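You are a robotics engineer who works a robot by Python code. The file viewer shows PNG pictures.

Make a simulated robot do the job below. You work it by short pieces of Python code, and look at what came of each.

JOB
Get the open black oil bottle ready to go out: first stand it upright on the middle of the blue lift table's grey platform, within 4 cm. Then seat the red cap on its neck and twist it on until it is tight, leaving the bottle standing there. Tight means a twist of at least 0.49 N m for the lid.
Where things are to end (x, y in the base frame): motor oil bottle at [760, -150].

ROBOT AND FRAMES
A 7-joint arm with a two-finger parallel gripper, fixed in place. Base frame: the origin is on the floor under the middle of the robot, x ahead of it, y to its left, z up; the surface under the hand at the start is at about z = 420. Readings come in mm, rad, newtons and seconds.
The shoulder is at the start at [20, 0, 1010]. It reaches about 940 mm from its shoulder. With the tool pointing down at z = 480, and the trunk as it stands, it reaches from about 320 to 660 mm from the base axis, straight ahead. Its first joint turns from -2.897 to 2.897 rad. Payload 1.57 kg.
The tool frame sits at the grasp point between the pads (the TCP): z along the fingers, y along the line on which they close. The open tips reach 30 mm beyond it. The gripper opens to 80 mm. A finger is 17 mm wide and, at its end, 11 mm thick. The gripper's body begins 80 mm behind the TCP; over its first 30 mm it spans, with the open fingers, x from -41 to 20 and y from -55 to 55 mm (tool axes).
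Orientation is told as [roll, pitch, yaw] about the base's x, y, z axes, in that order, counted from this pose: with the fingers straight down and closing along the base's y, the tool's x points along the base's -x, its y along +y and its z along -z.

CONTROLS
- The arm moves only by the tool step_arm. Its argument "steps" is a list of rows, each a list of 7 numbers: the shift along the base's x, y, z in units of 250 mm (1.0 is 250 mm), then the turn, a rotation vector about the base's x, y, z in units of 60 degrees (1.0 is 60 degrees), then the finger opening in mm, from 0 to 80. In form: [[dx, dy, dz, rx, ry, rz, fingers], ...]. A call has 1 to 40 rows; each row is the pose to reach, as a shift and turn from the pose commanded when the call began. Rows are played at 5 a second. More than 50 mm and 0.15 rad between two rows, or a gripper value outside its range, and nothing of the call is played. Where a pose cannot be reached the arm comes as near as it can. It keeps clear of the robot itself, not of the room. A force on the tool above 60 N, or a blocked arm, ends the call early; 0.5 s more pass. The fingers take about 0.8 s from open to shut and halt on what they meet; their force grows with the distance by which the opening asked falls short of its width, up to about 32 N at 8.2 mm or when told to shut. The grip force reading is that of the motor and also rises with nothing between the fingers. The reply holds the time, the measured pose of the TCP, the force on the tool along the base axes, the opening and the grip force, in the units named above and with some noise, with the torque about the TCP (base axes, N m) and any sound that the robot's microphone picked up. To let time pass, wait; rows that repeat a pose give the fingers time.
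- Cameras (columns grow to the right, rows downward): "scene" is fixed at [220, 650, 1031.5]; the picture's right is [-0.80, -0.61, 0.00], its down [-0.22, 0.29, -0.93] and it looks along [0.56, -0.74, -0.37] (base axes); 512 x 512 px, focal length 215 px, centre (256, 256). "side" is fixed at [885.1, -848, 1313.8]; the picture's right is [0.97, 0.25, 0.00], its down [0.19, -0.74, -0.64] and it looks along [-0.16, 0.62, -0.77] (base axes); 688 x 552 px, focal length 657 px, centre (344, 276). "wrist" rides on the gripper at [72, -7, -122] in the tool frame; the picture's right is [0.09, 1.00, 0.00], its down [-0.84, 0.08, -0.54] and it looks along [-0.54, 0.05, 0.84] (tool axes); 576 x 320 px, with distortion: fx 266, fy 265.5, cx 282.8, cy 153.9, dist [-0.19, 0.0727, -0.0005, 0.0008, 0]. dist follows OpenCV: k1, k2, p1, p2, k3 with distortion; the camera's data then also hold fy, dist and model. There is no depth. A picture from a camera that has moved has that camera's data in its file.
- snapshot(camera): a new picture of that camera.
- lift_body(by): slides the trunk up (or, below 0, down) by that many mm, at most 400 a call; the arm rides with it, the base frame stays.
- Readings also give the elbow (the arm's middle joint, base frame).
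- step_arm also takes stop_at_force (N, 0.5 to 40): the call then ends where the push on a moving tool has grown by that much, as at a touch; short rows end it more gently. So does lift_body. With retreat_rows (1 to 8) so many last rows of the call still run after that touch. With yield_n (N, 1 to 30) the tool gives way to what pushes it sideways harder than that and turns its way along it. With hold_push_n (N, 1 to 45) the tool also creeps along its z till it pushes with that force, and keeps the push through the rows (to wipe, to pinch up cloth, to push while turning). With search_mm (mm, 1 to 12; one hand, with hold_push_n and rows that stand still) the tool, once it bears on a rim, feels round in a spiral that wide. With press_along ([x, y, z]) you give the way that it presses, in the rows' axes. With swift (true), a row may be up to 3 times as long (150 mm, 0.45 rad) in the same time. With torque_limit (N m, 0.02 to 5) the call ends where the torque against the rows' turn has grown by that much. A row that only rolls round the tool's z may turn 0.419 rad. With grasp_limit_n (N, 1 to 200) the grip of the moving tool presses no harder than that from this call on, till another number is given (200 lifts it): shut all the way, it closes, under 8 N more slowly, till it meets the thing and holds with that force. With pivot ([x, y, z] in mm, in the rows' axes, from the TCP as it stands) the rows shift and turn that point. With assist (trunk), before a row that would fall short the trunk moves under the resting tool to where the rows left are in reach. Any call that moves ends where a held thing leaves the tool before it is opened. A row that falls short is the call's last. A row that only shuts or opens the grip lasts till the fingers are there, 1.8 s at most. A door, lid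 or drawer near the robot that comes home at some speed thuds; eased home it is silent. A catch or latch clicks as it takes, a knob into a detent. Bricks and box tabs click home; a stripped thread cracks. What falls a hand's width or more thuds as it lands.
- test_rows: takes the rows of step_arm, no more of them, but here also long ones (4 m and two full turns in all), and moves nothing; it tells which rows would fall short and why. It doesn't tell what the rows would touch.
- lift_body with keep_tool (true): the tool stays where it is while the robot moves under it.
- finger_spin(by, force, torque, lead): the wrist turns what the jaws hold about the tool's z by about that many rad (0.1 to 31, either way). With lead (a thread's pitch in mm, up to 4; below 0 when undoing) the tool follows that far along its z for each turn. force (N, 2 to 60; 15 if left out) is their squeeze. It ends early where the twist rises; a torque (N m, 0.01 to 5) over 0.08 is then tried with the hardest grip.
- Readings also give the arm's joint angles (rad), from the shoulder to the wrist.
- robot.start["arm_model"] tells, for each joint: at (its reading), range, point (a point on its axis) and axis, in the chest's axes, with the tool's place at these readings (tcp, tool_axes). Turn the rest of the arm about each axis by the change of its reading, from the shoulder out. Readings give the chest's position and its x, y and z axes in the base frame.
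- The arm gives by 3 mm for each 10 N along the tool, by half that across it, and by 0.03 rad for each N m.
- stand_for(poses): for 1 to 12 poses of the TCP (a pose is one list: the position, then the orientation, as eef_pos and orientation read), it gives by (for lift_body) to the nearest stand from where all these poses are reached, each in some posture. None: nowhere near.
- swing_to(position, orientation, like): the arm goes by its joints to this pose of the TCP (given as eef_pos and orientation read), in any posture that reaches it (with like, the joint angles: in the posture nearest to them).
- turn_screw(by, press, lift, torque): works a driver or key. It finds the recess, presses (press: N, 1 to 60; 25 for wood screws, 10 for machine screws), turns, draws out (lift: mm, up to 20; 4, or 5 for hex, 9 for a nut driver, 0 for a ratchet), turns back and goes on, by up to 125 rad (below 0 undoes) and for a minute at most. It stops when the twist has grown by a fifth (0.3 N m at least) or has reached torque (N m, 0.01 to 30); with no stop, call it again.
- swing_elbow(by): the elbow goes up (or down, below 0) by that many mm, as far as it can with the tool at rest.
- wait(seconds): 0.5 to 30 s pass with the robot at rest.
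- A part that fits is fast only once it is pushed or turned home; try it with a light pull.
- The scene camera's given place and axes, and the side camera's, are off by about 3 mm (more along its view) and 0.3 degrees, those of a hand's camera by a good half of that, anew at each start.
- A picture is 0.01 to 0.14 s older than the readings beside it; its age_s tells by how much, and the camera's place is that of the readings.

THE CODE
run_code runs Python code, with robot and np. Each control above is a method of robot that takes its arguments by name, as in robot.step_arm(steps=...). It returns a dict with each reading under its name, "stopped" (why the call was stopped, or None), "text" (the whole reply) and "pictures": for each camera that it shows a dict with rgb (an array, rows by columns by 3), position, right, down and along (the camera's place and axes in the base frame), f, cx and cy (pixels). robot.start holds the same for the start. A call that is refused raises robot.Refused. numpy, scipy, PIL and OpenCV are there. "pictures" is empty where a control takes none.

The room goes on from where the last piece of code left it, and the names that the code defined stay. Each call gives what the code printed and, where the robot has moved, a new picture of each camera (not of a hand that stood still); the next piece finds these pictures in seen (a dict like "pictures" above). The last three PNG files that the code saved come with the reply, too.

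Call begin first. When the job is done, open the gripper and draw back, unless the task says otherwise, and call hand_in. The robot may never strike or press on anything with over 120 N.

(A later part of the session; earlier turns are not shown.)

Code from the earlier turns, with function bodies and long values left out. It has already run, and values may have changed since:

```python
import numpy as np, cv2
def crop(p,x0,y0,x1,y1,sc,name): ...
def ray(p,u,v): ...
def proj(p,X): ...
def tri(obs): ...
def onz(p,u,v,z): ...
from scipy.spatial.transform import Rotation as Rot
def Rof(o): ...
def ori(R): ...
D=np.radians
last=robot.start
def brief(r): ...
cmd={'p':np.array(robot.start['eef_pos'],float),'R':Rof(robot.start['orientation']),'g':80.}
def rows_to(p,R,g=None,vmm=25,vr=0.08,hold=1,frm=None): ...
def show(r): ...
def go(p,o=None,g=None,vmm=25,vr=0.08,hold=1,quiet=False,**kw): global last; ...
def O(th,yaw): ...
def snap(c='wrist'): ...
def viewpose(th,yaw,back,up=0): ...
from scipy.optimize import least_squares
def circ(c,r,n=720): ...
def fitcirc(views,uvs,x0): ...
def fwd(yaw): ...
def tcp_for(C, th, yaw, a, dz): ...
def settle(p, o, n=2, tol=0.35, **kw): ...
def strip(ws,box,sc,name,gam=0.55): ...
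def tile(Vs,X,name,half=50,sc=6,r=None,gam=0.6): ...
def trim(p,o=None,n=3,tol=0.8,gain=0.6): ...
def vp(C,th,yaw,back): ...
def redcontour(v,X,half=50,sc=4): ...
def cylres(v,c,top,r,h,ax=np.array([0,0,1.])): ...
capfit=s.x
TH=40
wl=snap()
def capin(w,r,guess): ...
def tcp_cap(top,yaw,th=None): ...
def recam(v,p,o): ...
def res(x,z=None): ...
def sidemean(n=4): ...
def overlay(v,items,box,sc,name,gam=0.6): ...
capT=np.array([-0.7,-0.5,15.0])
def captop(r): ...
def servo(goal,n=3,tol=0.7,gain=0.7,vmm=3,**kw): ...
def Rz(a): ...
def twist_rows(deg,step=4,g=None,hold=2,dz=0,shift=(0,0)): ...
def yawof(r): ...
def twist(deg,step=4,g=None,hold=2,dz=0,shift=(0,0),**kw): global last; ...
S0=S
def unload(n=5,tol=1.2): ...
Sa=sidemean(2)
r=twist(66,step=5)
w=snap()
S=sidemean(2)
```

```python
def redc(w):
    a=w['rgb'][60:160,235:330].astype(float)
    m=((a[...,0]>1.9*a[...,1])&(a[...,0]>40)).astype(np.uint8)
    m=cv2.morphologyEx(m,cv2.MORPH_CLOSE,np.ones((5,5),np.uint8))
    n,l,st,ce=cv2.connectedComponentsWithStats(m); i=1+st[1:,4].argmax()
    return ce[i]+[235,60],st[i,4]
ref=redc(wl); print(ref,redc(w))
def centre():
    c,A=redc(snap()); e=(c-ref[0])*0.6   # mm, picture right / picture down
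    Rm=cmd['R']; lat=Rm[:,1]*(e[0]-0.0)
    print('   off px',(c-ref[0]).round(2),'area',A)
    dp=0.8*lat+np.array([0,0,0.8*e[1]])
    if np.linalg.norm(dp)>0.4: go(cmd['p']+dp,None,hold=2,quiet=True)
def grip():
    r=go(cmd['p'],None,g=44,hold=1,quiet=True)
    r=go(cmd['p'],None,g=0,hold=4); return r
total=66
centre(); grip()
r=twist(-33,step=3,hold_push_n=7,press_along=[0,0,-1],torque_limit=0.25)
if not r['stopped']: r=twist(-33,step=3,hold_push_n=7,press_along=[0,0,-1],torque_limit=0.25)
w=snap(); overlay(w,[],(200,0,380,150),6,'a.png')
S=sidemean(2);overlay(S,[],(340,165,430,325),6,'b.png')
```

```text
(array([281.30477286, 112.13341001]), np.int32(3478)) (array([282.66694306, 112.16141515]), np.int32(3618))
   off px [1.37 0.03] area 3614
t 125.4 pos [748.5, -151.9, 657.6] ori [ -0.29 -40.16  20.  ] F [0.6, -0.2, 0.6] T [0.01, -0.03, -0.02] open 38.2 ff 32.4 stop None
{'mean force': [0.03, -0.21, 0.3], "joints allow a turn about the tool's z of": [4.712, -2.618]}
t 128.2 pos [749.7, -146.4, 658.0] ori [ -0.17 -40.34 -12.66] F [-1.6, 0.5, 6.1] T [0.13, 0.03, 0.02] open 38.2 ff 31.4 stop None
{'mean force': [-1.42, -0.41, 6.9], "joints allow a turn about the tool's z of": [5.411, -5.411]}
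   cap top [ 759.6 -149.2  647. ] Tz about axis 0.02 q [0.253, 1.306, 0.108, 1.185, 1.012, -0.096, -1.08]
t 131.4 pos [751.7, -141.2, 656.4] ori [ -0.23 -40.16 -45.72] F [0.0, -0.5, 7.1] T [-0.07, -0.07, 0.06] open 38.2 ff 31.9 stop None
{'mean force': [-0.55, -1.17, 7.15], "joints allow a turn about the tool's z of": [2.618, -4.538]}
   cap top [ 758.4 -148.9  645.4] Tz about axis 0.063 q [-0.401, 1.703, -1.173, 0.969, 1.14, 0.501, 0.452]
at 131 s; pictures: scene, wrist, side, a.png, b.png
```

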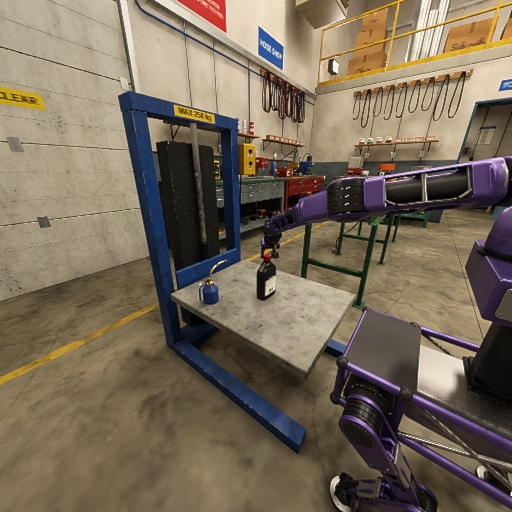

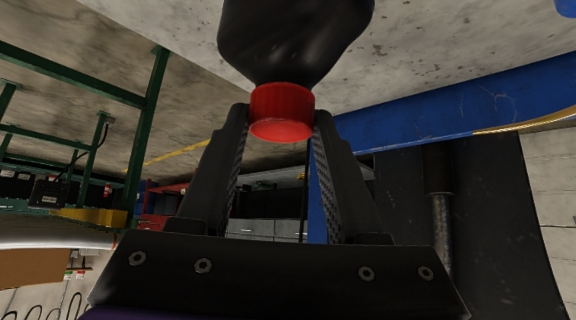

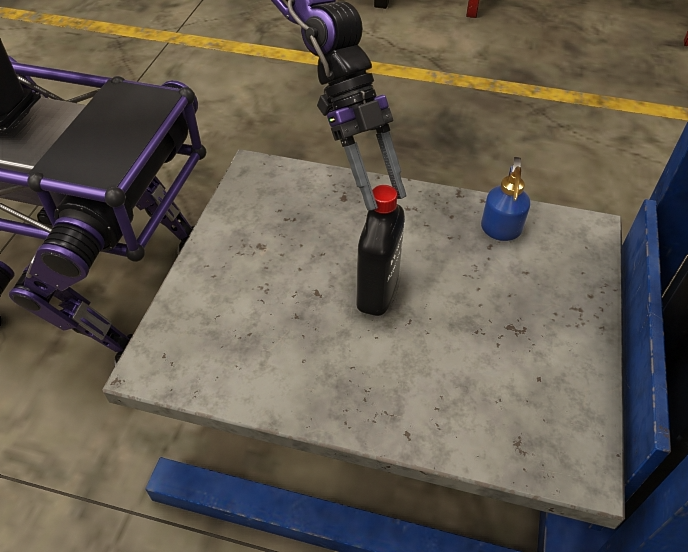

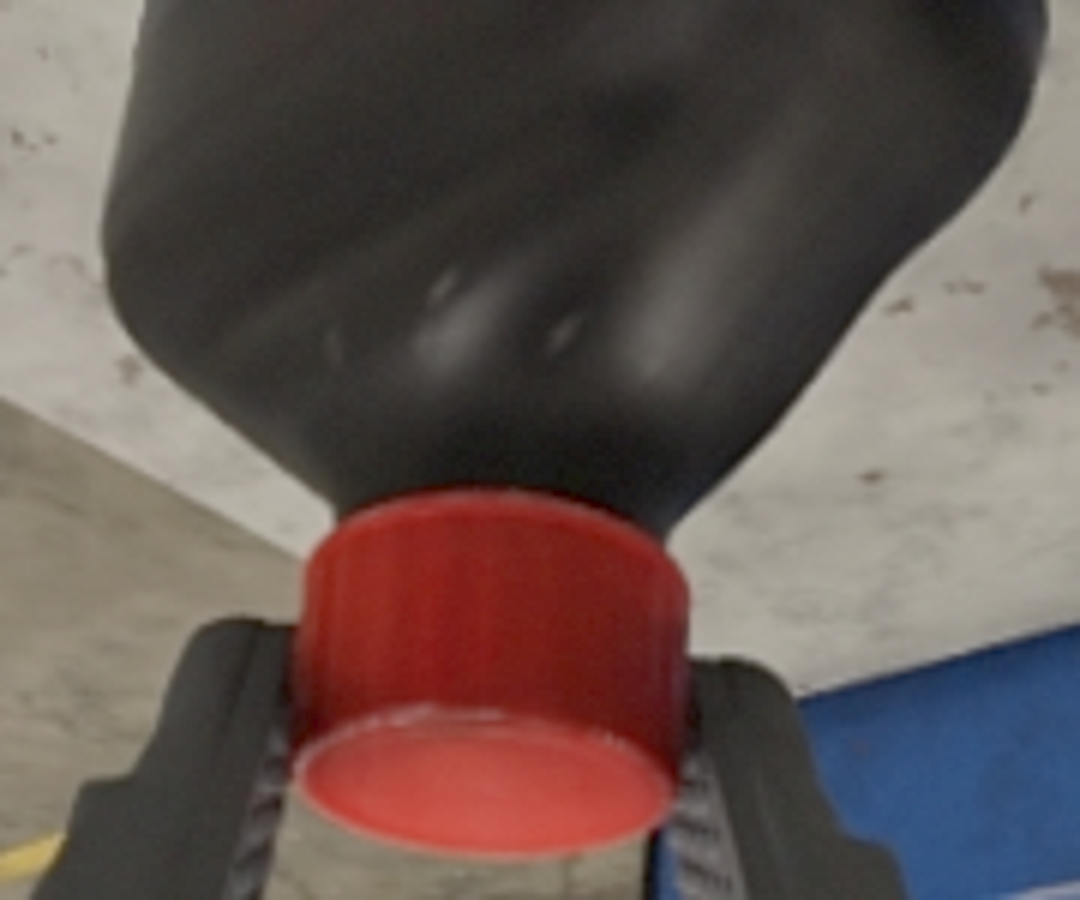

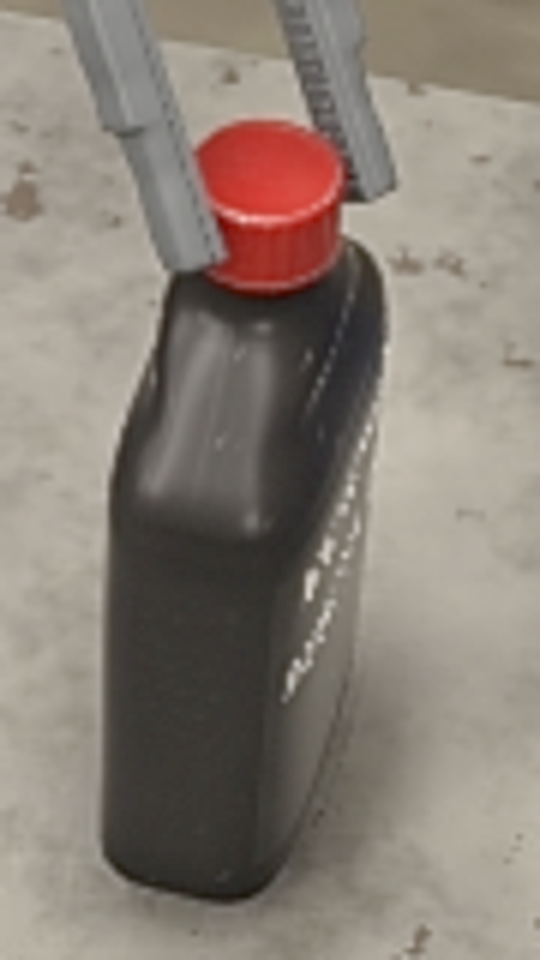

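```python
def outline(S=None):
    S=sidemean(2) if S is None else S
    g=S['rgb'].astype(float).mean(2); out=[]
    for v in (240,270,300):
        row=g[v-1:v+2].mean(0); bgL=row[335:345].mean(); 
        L=345+np.sum(np.clip((row[345:372]-30)/(bgL-30),0,1)>0.5)
        # subpixel
        def edge(i0,stp):
            i=i0
            while row[i]>65 and 330<i<440: i+=stp
            a,b=row[i-stp],row[i]; return i-stp+stp*(a-65)/(a-b)
        out.append((round(edge(340,1),1),round(edge(425,-1),1)))
    a=S['rgb'][175:225,360:410].astype(float); red=np.clip((a[...,0]-a[...,1]-30)/60,0,1)
    col=red[:,27:31].mean(1); low=175+np.nonzero(col>0.5)[0].max()
    print('   outline',out,'cap rows',round(175+float(np.argmax(col>0.5)),1),low, 'sub',round(float((col*np.arange(175,225)).sum()/col.sum()),2))
outline(S0);outline(Sa);outline(S)
def back(to=20):
    unload()
    go(cmd['p'],None,g=54,hold=3,quiet=True)
    twist(to-np.degrees(ori(cmd['R'])[2]),step=5)
    centre(); grip()
back()
r=twist(-33,step=3,hold_push_n=10,press_along=[0,0,-1],torque_limit=0.25)
if not r['stopped']: r=twist(-33,step=3,hold_push_n=10,press_along=[0,0,-1],torque_limit=0.25)
S=sidemean(2);outline(S);overlay(S,[],(340,165,430,325),6,'b.png')
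```

```text
outline [(np.float64(359.8), np.float64(398.3)), (np.float64(357.9), np.float64(392.3)), (np.float64(357.1), np.float64(399.6))] cap rows 184.0 198 sub 191.33
   outline [(np.float64(358.8), np.float64(397.9)), (np.float64(357.0), np.float64(391.3)), (np.float64(356.4), np.float64(399.5))] cap rows 185.0 211 sub 197.97
   outline [(np.float64(358.9), np.float64(398.3)), (np.float64(357.0), np.float64(391.4)), (np.float64(356.4), np.float64(400.0))] cap rows 186.0 211 sub 198.44
   unload [-0.2 -0.4  3. ] [0.9, -1.08, 2.02] [751.6, -141.2, 656.5]
   unload [ 0.3 -0.4  0.8] [0.5, -0.54, 0.91] [751.8, -141.2, 656.5]
t 137.9 pos [749.8, -153.0, 656.6] ori [ -0.34 -39.82  20.34] F [-0.3, 0.2, -0.5] T [0.0, -0.02, 0.01] open 54.1 ff 0.1 stop None
{'mean force': [0.14, 0.42, 0.31], "joints allow a turn about the tool's z of": [4.712, -2.618]}
   cap top [ 759.5 -150.   645.5] Tz about axis 0.007 q [0.475, 1.389, 0.298, 1.014, 0.684, 0.326, -1.454]
   off px [0.68 1.48] area 3583
t 140.8 pos [749.9, -152.7, 656.5] ori [ -0.29 -39.76  20.4 ] F [-0.7, 0.5, -0.1] T [-0.03, 0.0, 0.04] open 38.4 ff 31.7 stop None
{'mean force': [-0.19, 0.32, 0.01], "joints allow a turn about the tool's z of": [4.712, -2.618]}
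t 143.6 pos [749.9, -145.8, 656.5] ori [ -0.74 -39.94 -12.32] F [-0.4, 1.2, 8.7] T [-0.2, 0.09, 0.06] open 38.4 ff 31.9 stop None
{'mean force': [-0.73, 1.03, 8.81], "joints allow a turn about the tool's z of": [5.411, -5.411]}
   cap top [ 759.7 -148.6  645.5] Tz about axis 0.049 q [0.227, 1.304, 0.066, 1.175, 1.059, -0.075, -1.094]
t 147.0 pos [751.6, -141.0, 656.1] ori [ -0.63 -40.45 -45.49] F [-0.4, 0.6, 8.5] T [-0.29, 0.13, 0.03] open 38.4 ff 31.4 stop None
{'mean force': [0.1, 0.02, 10.4], "joints allow a turn about the tool's z of": [2.618, -4.538]}
   cap top [ 758.3 -148.8  645.1] Tz about axis 0.029 q [-0.401, 1.709, -1.182, 0.963, 1.131, 0.506, 0.466]
   outline [(np.float64(358.8), np.float64(403.1)), (np.float64(356.9), np.float64(400.0)), (np.float64(356.3), np.float64(401.4))] cap rows 186.0 212 sub 199.23
at 147 s; pictures: scene, wrist, side, b.png
```

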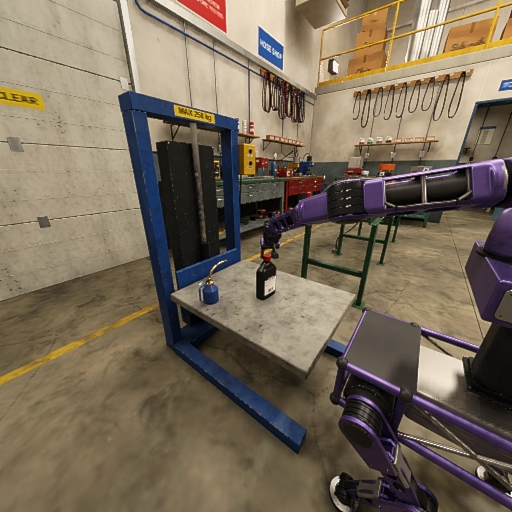

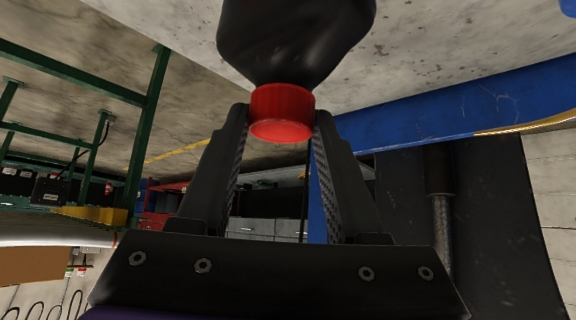

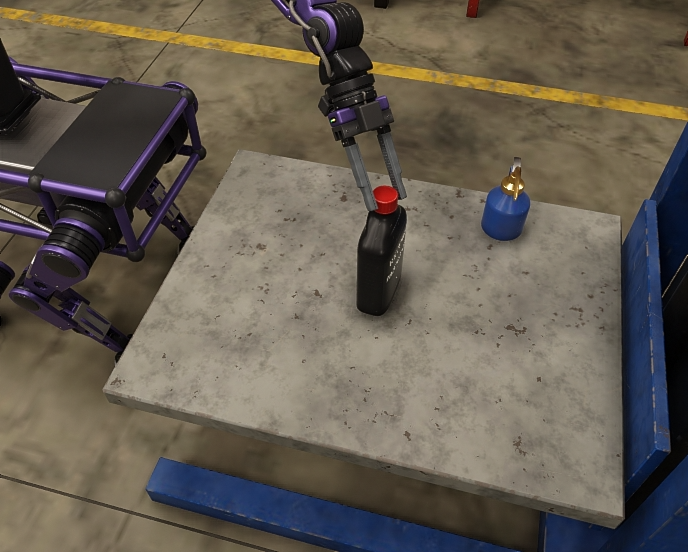

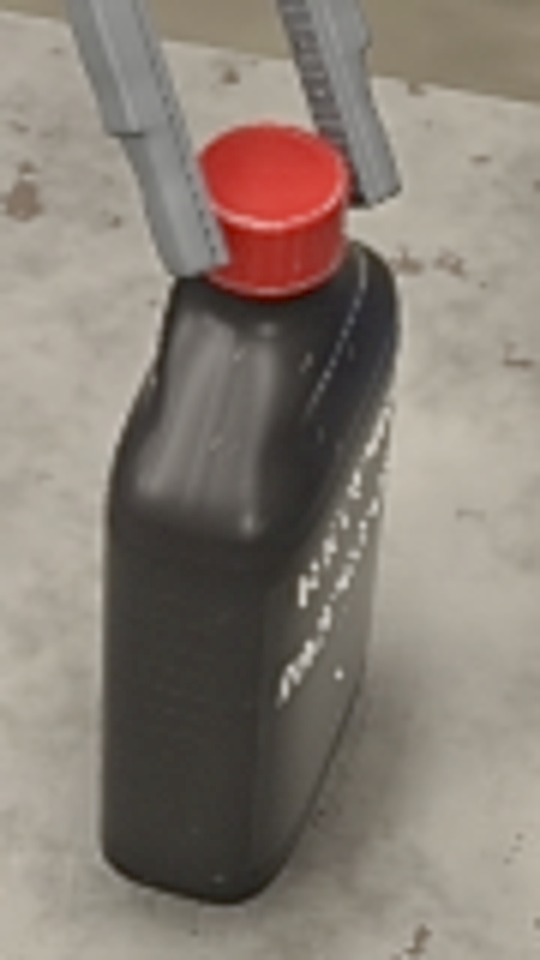

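```python
back()
for k in range(3):
    r=twist(-22,step=3,hold_push_n=15,press_along=[0,0,-1],torque_limit=0.25)
    outline()
    if r['stopped']: break
S=sidemean(2);overlay(S,[],(340,165,430,325),6,'b.png')
```

```text
unload [0.  0.  4.4] [0.0, -0.04, 2.54] [752.0, -141.0, 656.2]
   unload [ 0.  -0.   1.1] [0.3, -0.44, 1.77] [752.3, -141.8, 655.8]
   unload [ 0.1 -0.2  0.7] [0.45, -0.44, 2.17] [751.9, -141.9, 655.9]
   unload [ 0.2 -0.2  0.9] [-0.21, -0.63, -0.25] [752.0, -142.3, 656.0]
t 156.5 pos [749.8, -151.6, 657.1] ori [ -0.46 -40.05  20.4 ] F [0.8, 0.3, -0.5] T [-0.01, -0.01, -0.02] open 53.5 ff 0.1 stop None
{'mean force': [-0.23, 0.57, 0.33], "joints allow a turn about the tool's z of": [4.712, -2.618]}
   cap top [ 759.6 -148.6  646.1] Tz about axis -0.021 q [0.496, 1.395, 0.342, 1.018, 0.602, 0.305, -1.408]
   off px [2.07 1.42] area 3473
t 159.4 pos [750.3, -151.3, 659.2] ori [ -0.4  -39.94  20.23] F [-0.7, -0.4, 0.4] T [0.03, -0.04, -0.03] open 38.4 ff 32.0 stop None
{'mean force': [0.04, -0.09, 0.17], "joints allow a turn about the tool's z of": [4.712, -2.618]}
t 161.6 pos [751.3, -146.1, 658.5] ori [ -0.17 -40.34  -1.38] F [-1.8, 2.8, 14.4] T [0.02, -0.03, 0.07] open 38.4 ff 31.4 stop None
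{'mean force': [-1.97, 2.38, 15.03], "joints allow a turn about the tool's z of": [5.585, -5.236]}
   cap top [ 761.5 -146.9  647.5] Tz about axis 0.043 q [0.38, 1.325, 0.251, 1.161, 0.782, -0.007, -1.159]
   outline [(np.float64(360.0), np.float64(404.4)), (np.float64(357.8), np.float64(401.1)), (np.float64(356.6), np.float64(401.3))] cap rows 185.0 202 sub 193.82
t 163.8 pos [751.5, -141.6, 657.6] ori [ -0.23 -40.34 -23.66] F [-1.6, 2.1, 14.7] T [-0.14, -0.03, 0.02] open 38.4 ff 32.1 stop None
{'mean force': [-2.43, 2.32, 15.26], "joints allow a turn about the tool's z of": [3.84, -4.712]}
   cap top [ 760.7 -146.2  646.6] Tz about axis 0.008 q [-0.084, 1.358, -0.401, 1.15, 1.33, 0.056, -0.777]
   outline [(np.float64(360.0), np.float64(405.0)), (np.float64(357.8), np.float64(401.4)), (np.float64(356.7), np.float64(401.8))] cap rows 185.0 212 sub 198.84
t 167.2 pos [754.6, -141.4, 658.1] ori [  0.   -40.79 -45.49] F [1.0, -1.5, 14.5] T [-0.3, -0.02, 0.19] open 38.4 ff 31.8 stop None
{'mean force': [0.65, -1.04, 14.86], "joints allow a turn about the tool's z of": [2.618, -4.538]}
   cap top [ 761.5 -149.1  647.2] Tz about axis 0.193 q [-0.4, 1.702, -1.169, 0.965, 1.124, 0.492, 0.459]
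   outline [(np.float64(356.7), np.float64(408.5)), (np.float64(354.3), np.float64(405.3)), (np.float64(353.7), np.float64(401.7))] cap rows 187.0 214 sub 200.15
at 167 s; pictures: scene, wrist, side, b.png
```

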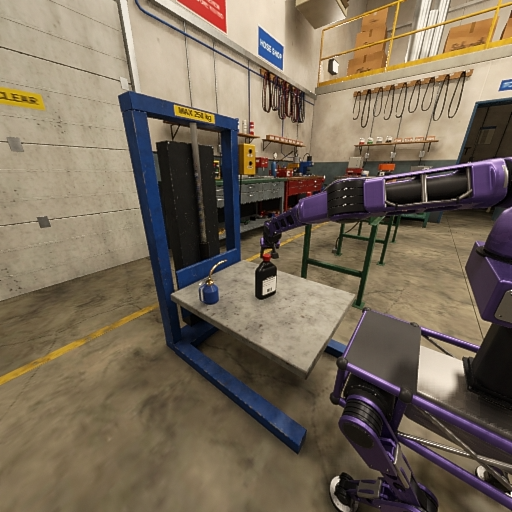

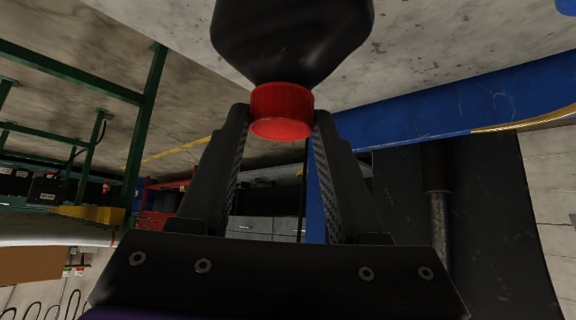

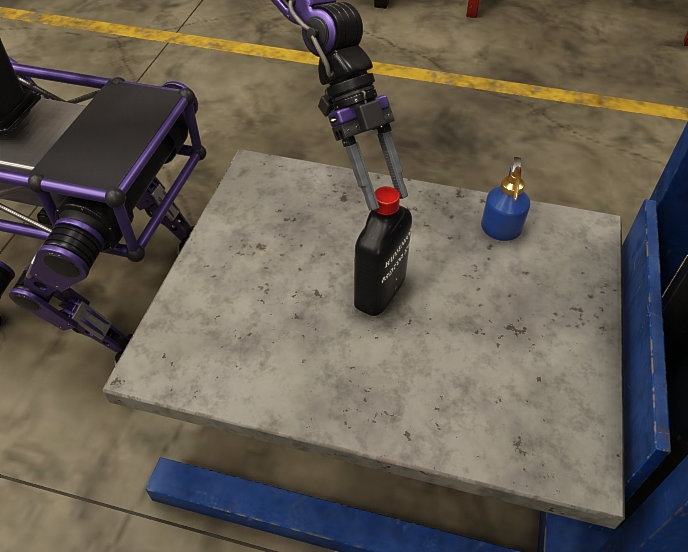

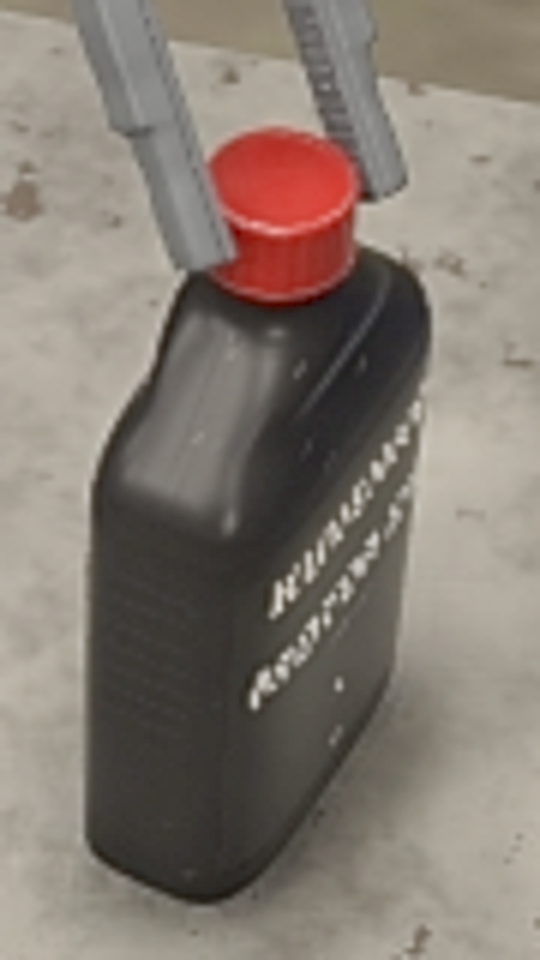

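```python
unload()
go(cmd['p'],None,g=60,hold=3)
home=cmd['p'].copy()
Ccap=np.array([761,-149,644.])
go(cmd['p']-35*cmd['R'][:,2]+[0,0,5],None,vmm=10,quiet=True)
VS=[]
for th,yaw,back_ in [(68,-50,55),(68,-10,55),(68,30,55)]:
    o=O(th,yaw); p=Ccap-[0,0,15]-Rof(o)[:,2]*(back_+15)
    t=robot.test_rows(steps=rows_to(p,Rof(o)))['text']; print(t)
    if 'every row' not in t: continue
    r=go(p,o,hold=3); VS.append(snap())
cs=[redcontour(v,Ccap-[0,0,10]) for v in VS]
def f(x):
    ax=np.array([(x[3]-10)/100,(x[4]-10)/100,1]);ax/=np.linalg.norm(ax)
    return np.concatenate([cylres(v,c,x[:3],capfit[3],capfit[4],ax) for v,c in zip(VS,cs)])
s=least_squares(f,[*Ccap,10,10],diff_step=[3e-4,1e-3,3e-4,3e-2,3e-2]);print(s.x[:3].round(1),np.degrees((s.x[3:]-10)/100).round(2),np.std(s.fun))
tile(VS,Ccap-[0,0,20],'a.png',half=45,sc=6,gam=0.6)
```

```text
unload [ 0.2 -0.4  6. ] [1.72, -0.28, 4.23] [754.7, -141.6, 658.1]
   unload [ 0.6 -0.1  1.8] [1.72, -0.31, 1.48] [753.8, -141.3, 657.8]
   unload [ 0.6 -0.1  0.6] [1.62, 0.31, 2.22] [753.8, -141.5, 657.9]
   unload [0.6 0.1 0.9] [0.18, -0.37, -0.05] [754.3, -141.4, 657.8]
t 172.4 pos [755.0, -140.2, 656.7] ori [  0.11 -40.05 -45.95] F [-0.2, -0.4, -0.4] T [0.0, 0.02, 0.03] open 60.4 ff 0.1 stop None
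{'mean force': [0.01, 0.05, -0.2], "joints allow a turn about the tool's z of": [2.618, -4.538]}
every row is in reach
t 175.7 pos [720.3, -98.2, 630.8] ori [  0.   -68.07 -49.96] F [0.3, 0.3, -1.1] T [0.01, -0.02, 0.05] open 60.4 ff 0.0 stop None
{'mean force': [0.48, 0.18, 0.27], "joints allow a turn about the tool's z of": [1.396, -5.585]}
every row is in reach
t 178.2 pos [696.7, -137.5, 630.9] ori [ -0.4  -68.01  -9.74] F [-0.5, 0.2, 0.0] T [-0.02, 0.02, 0.01] open 60.4 ff 0.1 stop None
{'mean force': [-0.16, 0.35, 0.17], "joints allow a turn about the tool's z of": [4.538, -4.363]}
every row is in reach
t 180.7 pos [705.5, -180.7, 630.8] ori [ -0.4  -68.07  30.42] F [1.0, -0.5, 0.0] T [0.0, -0.03, 0.01] open 60.4 ff 0.2 stop None
{'mean force': [0.06, 0.28, 0.18], "joints allow a turn about the tool's z of": [2.269, -4.189]}
[ 760.7 -150.8  646.5] [-3.66  0.07] 1.3531167422100072
at 181 s; pictures: scene, wrist, side, a.png
```

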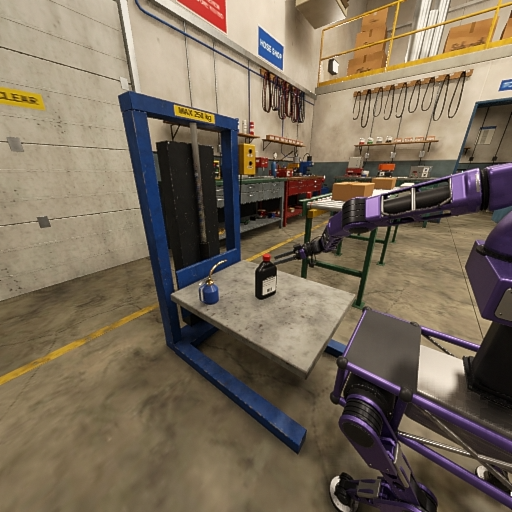

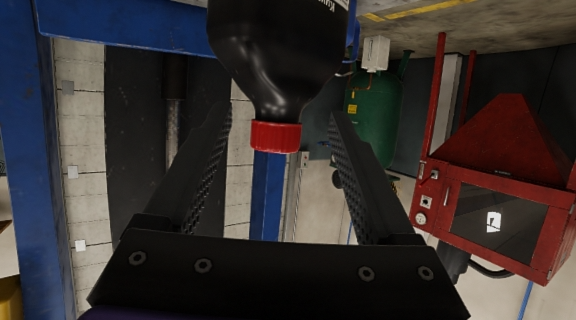

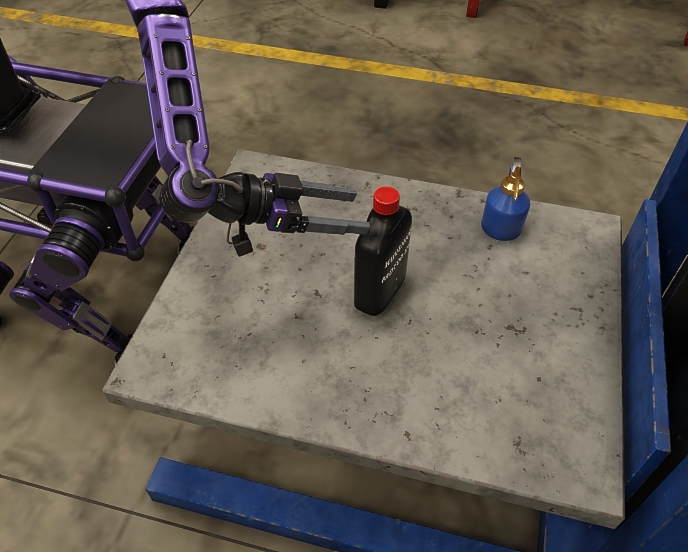

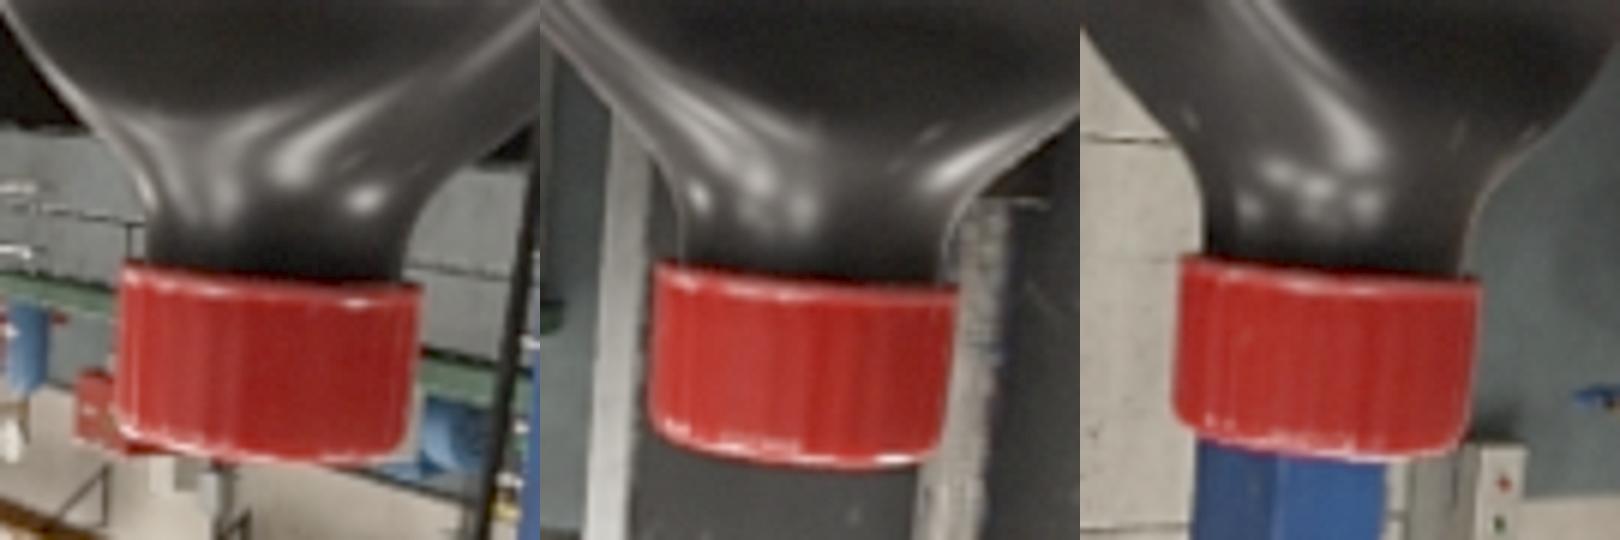

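```python
Ccap=np.array([760.8,-149.5,645.])
# back away, then come in from above with the 40 degree lean
go(cmd['p']+[-5,0,45],O(50,15),vmm=12,quiet=True)
YAW=10
p=tcp_cap(Ccap,YAW)
go(p+[-8,-1,15],O(TH,YAW),vmm=12,quiet=True)
r=go(p,None,vmm=4,hold=3)
centre();centre()
r=go(cmd['p']-[0,0,4],None,vmm=2,hold=3)
w=snap(); print(redc(w),ref)
wn=recam(w,r['eef_pos'],r['orientation']); top,tt=capin(wn,r,Ccap)
overlay(w,[],(220,50,350,160),7,'a.png')
```

```text
t 185.8 pos [752.0, -149.7, 632.3] ori [ -0.17 -39.82  10.14] F [0.5, 0.5, -0.9] T [0.01, 0.0, 0.02] open 60.4 ff 0.1 stop None
{'mean force': [0.45, -0.1, -0.03], "joints allow a turn about the tool's z of": [1.571, -4.887]}
   off px [-5.93 30.14] area 2327
   off px [ 0.6  15.75] area 3654
t 188.3 pos [752.4, -152.2, 650.4] ori [ -0.17 -39.82  10.14] F [0.3, 0.4, 0.5] T [-0.01, 0.04, 0.03] open 60.4 ff 0.1 stop None
{'mean force': [-0.15, 0.06, -0.08], "joints allow a turn about the tool's z of": [1.396, -4.887]}
(array([282.6622905 , 122.40502793]), np.int32(3580)) (array([281.30477286, 112.13341001]), np.int32(3478))
top [ 761.8 -149.8  646.2] cost 0.64 in tool [-4.7  0.7  9.4]
at 188 s; pictures: scene, wrist, side, a.png
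```

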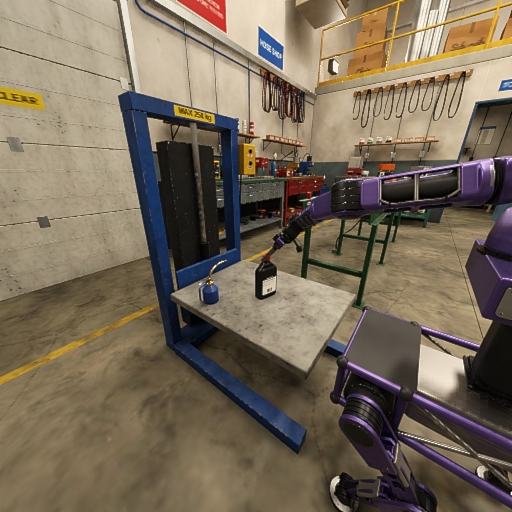

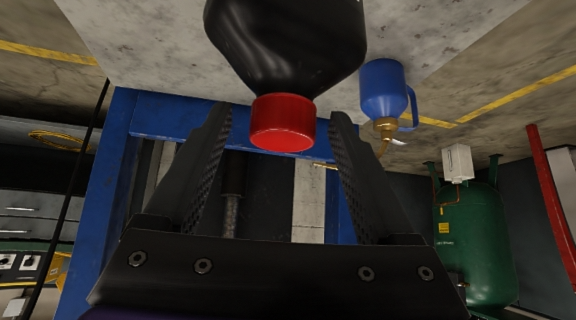

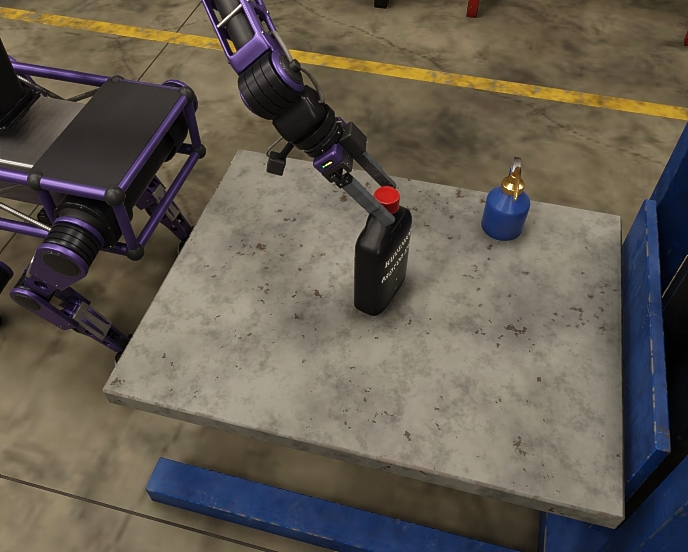

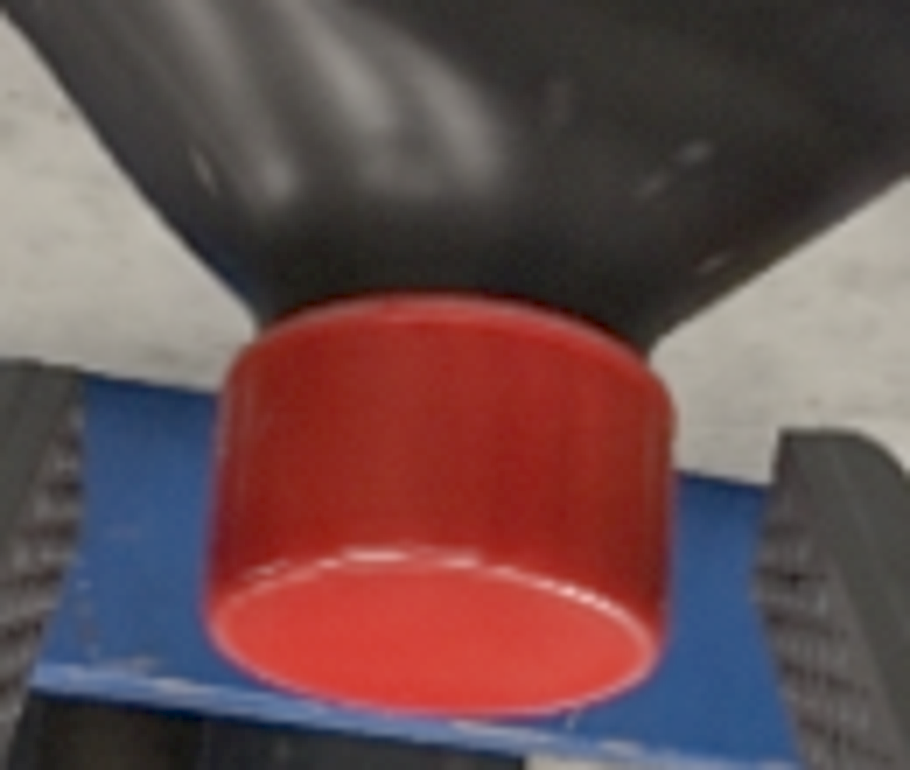

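```python
outline()
def sync(): cmd['p']=np.array(last['eef_pos'],float)
sync()
capT=np.array([-4.7,0,9.6])
def FT(sec=0.5,n=1):
    global last
    Ts=[];Fs=[]
    for i in range(n):
        r=robot.wait(seconds=sec); Ts.append(r['wrist_torque']);Fs.append(r['mean force'])
    last=r
    return np.mean(Fs,0),np.mean(Ts,0),r
def cop(F,T,r):
    ax=Rof(r['orientation'])@capT/1000; h=(r['eef_pos'][2]-418)/1000
    rb=np.array([ax[0],ax[1],-h])
    Mb=np.array(T)-np.cross(rb,F)   # moment of the platform's reaction about the base's centre
    Nn=F[2]+5.6
    return np.array([-Mb[1],Mb[0]])/Nn*1000,Mb[2],Nn
def rep(n=1):
    F,T,r=FT(n=n); c,Mz,Nn=cop(F,T,r)
    print('   F',F.round(1),'T',T.round(2),'CoP',c.round(1),'Mz %.3f'%Mz,'N %.1f'%Nn,'open',r['opening'],'ff',r['finger_force'],'pos',r['eef_pos'],'ori',np.degrees(r['orientation']).round(1),'cap px',redc(snap())[0].round(1))
    return F,c,Mz,Nn
grip(); rep()
for k in range(3):
    go(cmd['p']+[0,0,-4]-0.8*fwd(YAW),None,vmm=1.5,hold=2,quiet=True)
    F,c,Mz,Nn=rep()
```

```text
outline [(np.float64(356.7), np.float64(408.5)), (np.float64(354.1), np.float64(405.3)), (np.float64(353.5), np.float64(401.4))] cap rows 186.0 207 sub 196.69
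t 190.5 pos [752.4, -151.9, 650.5] ori [ -0.06 -39.82  10.14] F [-0.6, 0.6, -0.5] T [0.02, 0.01, 0.0] open 38.7 ff 32.1 stop None
{'mean force': [0.1, 0.8, 0.16], "joints allow a turn about the tool's z of": [1.396, -4.887]}
   F [-0.3  1.4 -0.2] T [ 0.   -0.02  0.01] CoP [ 17.6 -58.9] Mz -0.004 N 5.4 open 38.7 ff 32.0 pos [752.4, -151.9, 650.5] ori [ -0.1 -39.8  10.1] cap px [281.2 122.1]
   F [0.  2.1 7.5] T [-0.01  0.01  0.02] CoP [ -6.8 -39.1] Mz -0.000 N 13.1 open 38.7 ff 32.3 pos [750.8, -150.8, 650.4] ori [ -0.4 -40.   10.2] cap px [281.2 122.1]
   F [ 0.4  2.8 16.2] T [-0.06  0.05  0.01] CoP [-13.4 -34.3] Mz -0.017 N 21.8 open 38.7 ff 32.2 pos [750.7, -150.6, 650.3] ori [ -0.4 -40.2  10.4] cap px [281.1 121.9]
   F [ 1.2  3.5 21. ] T [0.   0.   0.04] CoP [-17.8 -32. ] Mz 0.008 N 26.6 open 38.7 ff 32.0 pos [750.6, -150.7, 650.2] ori [ -0.5 -40.6  10.5] cap px [281.1 121.8]
at 196 s; pictures: scene, wrist, side
```

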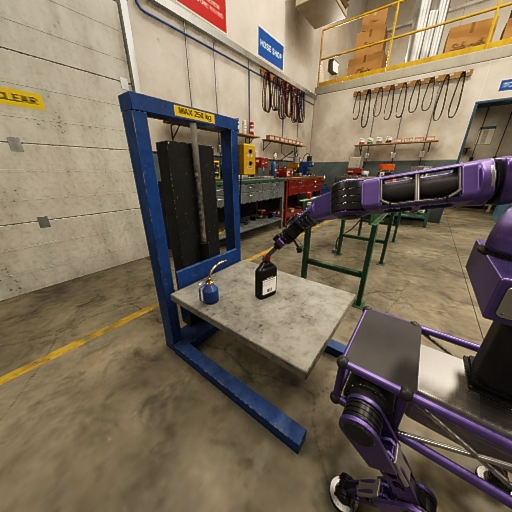

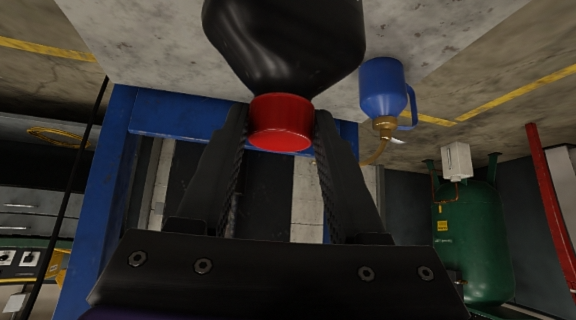

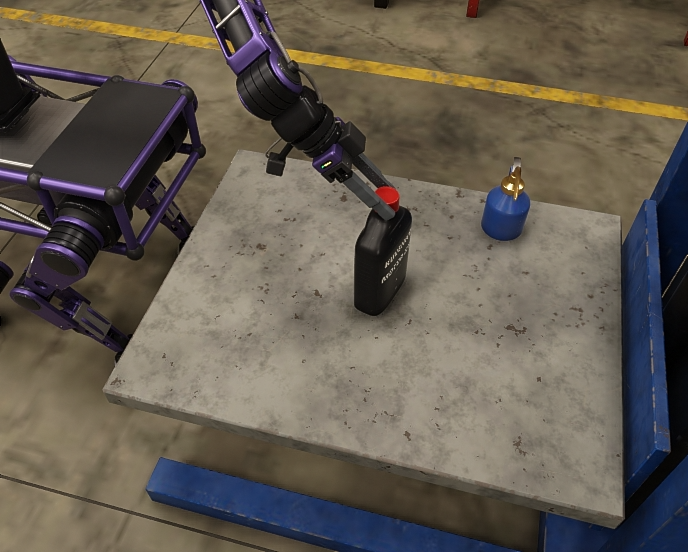

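```python
def balance(Fz,n=5,tolc=5,tolf=2):
    F,c,Mz,Nn=rep()
    for i in range(n):
        if np.linalg.norm(c)<tolc and abs(F[2]-Fz)<tolf: break
        d=np.clip(-c*Nn/232/2.2,-2.5,2.5); dz=float(np.clip(-(Fz-F[2])/2.0,-4,6))
        r=go(cmd['p']+[d[0],d[1],dz],None,vmm=1.5,hold=2,quiet=True)
        if r['stopped']: print(r['stopped']);break
        F,c,Mz,Nn=rep()
    return F,c,Mz,Nn
balance(22,n=3)
balance(33,n=5)
```

```text
F [ 1.   3.8 20.4] T [0.   0.01 0.02] CoP [-17.  -35.2] Mz -0.015 N 26.0 open 38.7 ff 32.2 pos [750.6, -150.7, 650.2] ori [ -0.5 -40.6  10.5] cap px [281.1 121.8]
   F [ 0.5  1.7 22.4] T [-0.05 -0.04  0.1 ] CoP [-10.7 -17.1] Mz 0.085 N 28.0 open 38.7 ff 31.8 pos [750.8, -150.5, 650.2] ori [ -0.5 -40.6  10.6] cap px [281.1 121.7]
   F [-1.1  0.8 20.3] T [-0.03 -0.08  0.13] CoP [ 5.7 -9.7] Mz 0.120 N 25.9 open 38.7 ff 31.9 pos [751.0, -150.6, 650.2] ori [ -0.5 -40.6  10.6] cap px [281.2 121.8]
   F [-0.8 -0.6 21.8] T [ 0.01 -0.11  0.17] CoP [3.1 4.4] Mz 0.175 N 27.4 open 38.7 ff 32.0 pos [750.9, -150.5, 650.2] ori [ -0.6 -40.6  10.7] cap px [281.1 121.9]
   F [-0.6 -0.7 21.9] T [-0.05 -0.13  0.11] CoP [2.4 3.1] Mz 0.116 N 27.5 open 38.7 ff 31.9 pos [750.9, -150.5, 650.1] ori [ -0.6 -40.6  10.6] cap px [281.1 121.9]
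   F [-2.8 -0.2 31.1] T [-0.01 -0.06  0.2 ] CoP [10.9 -0.5] Mz 0.197 N 36.7 open 38.7 ff 32.5 pos [751.0, -150.5, 650.1] ori [ -0.6 -40.7  10.7] cap px [281.1 121.9]
   F [ 0.3 -0.8 32.1] T [ 0.02 -0.11  0.19] CoP [-7.   3.7] Mz 0.198 N 37.7 open 38.7 ff 31.7 pos [752.2, -150.3, 650.8] ori [ -0.7 -41.   10.7] cap px [281.  121.9]
   F [-0.5  0.1 32. ] T [-0.03 -0.16  0.18] CoP [-1.  -2.8] Mz 0.178 N 37.6 open 38.7 ff 31.5 pos [752.4, -150.5, 650.7] ori [ -0.6 -41.   10.8] cap px [281.1 121.9]
at 205 s; pictures: scene, wrist, side
```

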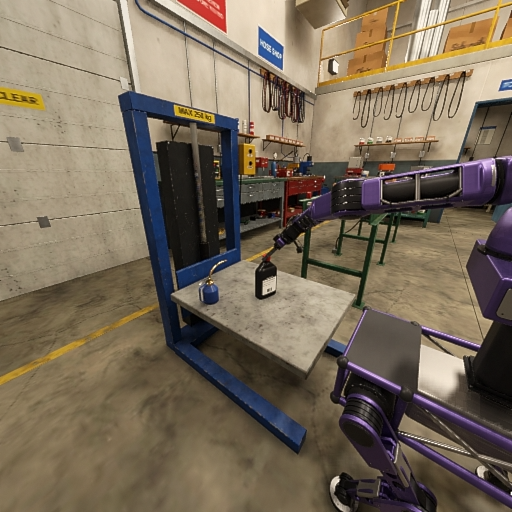

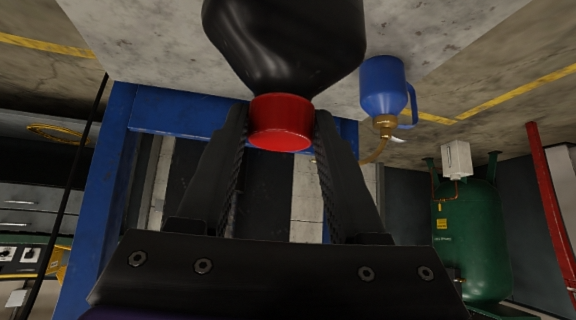

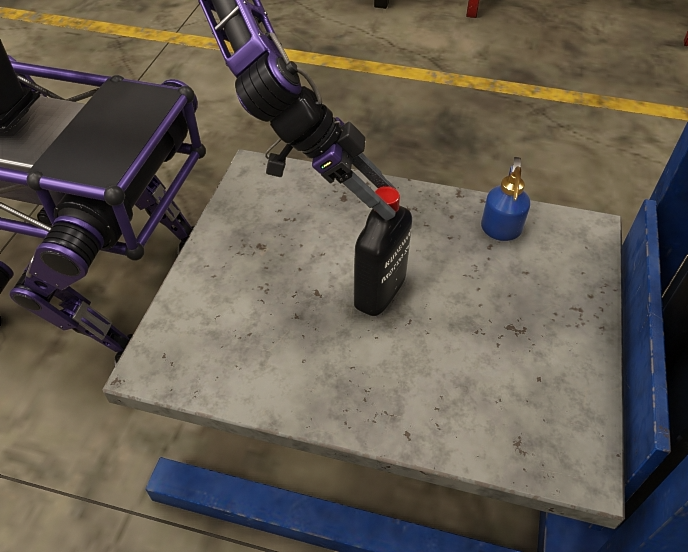

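```python
def bedge():
    S=snap('side'); g=S['rgb'].astype(float).mean(2)
    row=g[268:273].mean(0); i=335
    while row[i]>65 and i<400:i+=1
    L=i-1+(row[i-1]-65)/(row[i-1]-row[i])
    row=g[218:223].mean(0); i=430
    while row[i]>65 and i>380:i-=1
    Rr=i+1-(row[i+1]-65)/(row[i+1]-row[i])
    return round(float(L),2),round(float(Rr),2)
def tw(deg,step=1):
    global last
    rows,piv=twist_rows(deg,step,None,1)
    r=robot.step_arm(steps=rows); last=r
    a=D(deg); cmd['p']=cmd['p']+piv-Rz(a)@piv; cmd['R']=Rz(a)@cmd['R']
    c,Mz,Nn=cop(np.array(r['contact_force']),r['wrist_torque'],r)
    ex={k:r[k] for k in r if 'sound' in k or 'hear' in k}
    print('step %.1f end Mz %.3f'%(deg,Mz),r['stopped'],ex, 'edges',bedge())
    return r
print(bedge())
for k in range(6):
    r=tw(-2)
    F,c,Mz,Nn=rep()
    if r['stopped'] or Mz>0.6 or np.linalg.norm(c)>16: break
```

```text
(353.99, 411.44)
step -2.0 end Mz 0.339 None {} edges (354.06, 411.52)
   F [-3.3 -1.  32.2] T [-0.03 -0.25  0.3 ] CoP [18.6  4.1] Mz 0.305 N 37.8 open 38.7 ff 31.4 pos [751.6, -150.2, 650.3] ori [ -0.6 -41.    9.3] cap px [281.1 121.9]
at 206 s; pictures: scene, wrist, side
```

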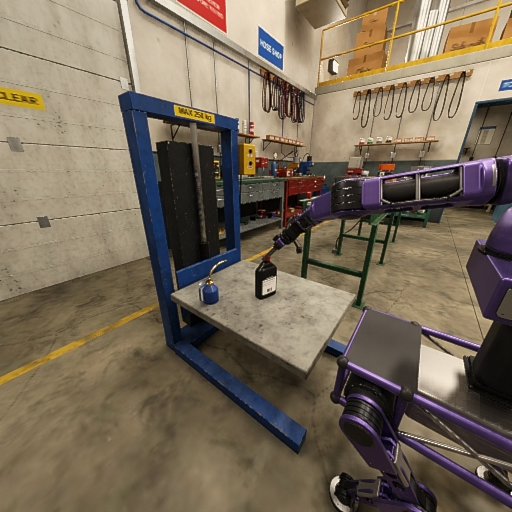

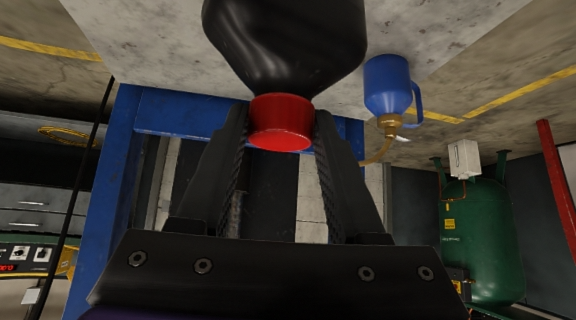

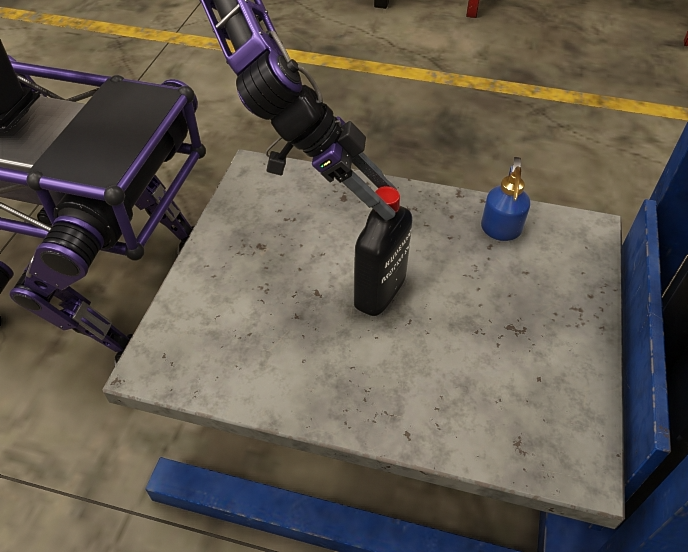

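```python
def tw(deg,step=1,shift=(0,0),dz=0):
    global last
    rows,piv=twist_rows(deg,step,None,1,dz=dz,shift=shift)
    r=robot.step_arm(steps=rows); last=r
    a=D(deg); cmd['p']=cmd['p']+piv-Rz(a)@piv+[shift[0],shift[1],dz]; cmd['R']=Rz(a)@cmd['R']
    c,Mz,Nn=cop(np.array(r['contact_force']),r['wrist_torque'],r)
    extra=[l for l in r['text'].split('\n') if any(s in l for s in('sound','hear','crack','click'))]
    print('step %.1f end Mz %.3f'%(deg,Mz),r['stopped'],extra,'edges',bedge())
    return r
def tighten(n,Fz,lim,deg=-2):
    global F,c,Mz,Nn
    for k in range(n):
        d=np.clip(-c*Nn/232/3.0,-1.5,1.5); dz=float(np.clip(-(Fz-F[2])/2.5,-2.5,2.5))
        r=tw(deg,shift=tuple(d),dz=dz)
        F,c,Mz,Nn=rep()
        if r['stopped'] or Mz>lim or np.linalg.norm(c)>25: break
tighten(6,33,0.58)
```

```text
step -2.0 end Mz 0.368 None [] edges (353.97, 411.46)
   F [-0.2  1.3 33.7] T [-0.02 -0.22  0.43] CoP [-1.9 -9.3] Mz 0.417 N 39.3 open 38.7 ff 32.2 pos [751.2, -149.8, 650.3] ori [ -0.7 -41.3   7. ] cap px [281.1 122. ]
step -2.0 end Mz 0.416 None [] edges (353.98, 411.54)
   F [-1.4 -0.9 31. ] T [-0.02 -0.17  0.43] CoP [5.2 4.3] Mz 0.438 N 36.6 open 38.7 ff 32.7 pos [751.8, -150.0, 649.4] ori [ -0.6 -41.3   5.2] cap px [281.  121.9]
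step -2.0 end Mz 0.519 None [] edges (353.85, 411.83)
   F [-1.8 -0.4 33.4] T [-0.01 -0.19  0.47] CoP [7.1 2. ] Mz 0.474 N 39.0 open 38.7 ff 32.0 pos [751.7, -149.6, 649.4] ori [ -0.7 -41.3   3.5] cap px [281. 122.]
step -2.0 end Mz 0.368 None [] edges (352.62, 412.13)
   F [ 1.2 -0.8 31. ] T [-0.06 -0.22  0.32] CoP [-10.    3.5] Mz 0.328 N 36.6 open 38.7 ff 31.9 pos [750.9, -150.7, 649.0] ori [ -0.8 -41.3   1.2] cap px [280.8 122. ]
step -2.0 end Mz 0.512 None [] edges (352.37, 412.36)
   F [-2.  -0.6 33.1] T [ 0.05 -0.21  0.5 ] CoP [9.  4.8] Mz 0.506 N 38.7 open 38.7 ff 32.2 pos [751.2, -150.4, 648.9] ori [ -0.6 -41.4  -0.6] cap px [280.7 122.1]
step -2.0 end Mz 0.472 None [] edges (351.84, 413.18)
   F [-0.4  0.2 33. ] T [-0.01 -0.17  0.42] CoP [-1.3 -1.1] Mz 0.418 N 38.6 open 38.7 ff 32.5 pos [751.6, -148.4, 650.4] ori [ -0.8 -41.3  -2.6] cap px [280.7 122.1]
at 213 s; pictures: scene, wrist, side
```

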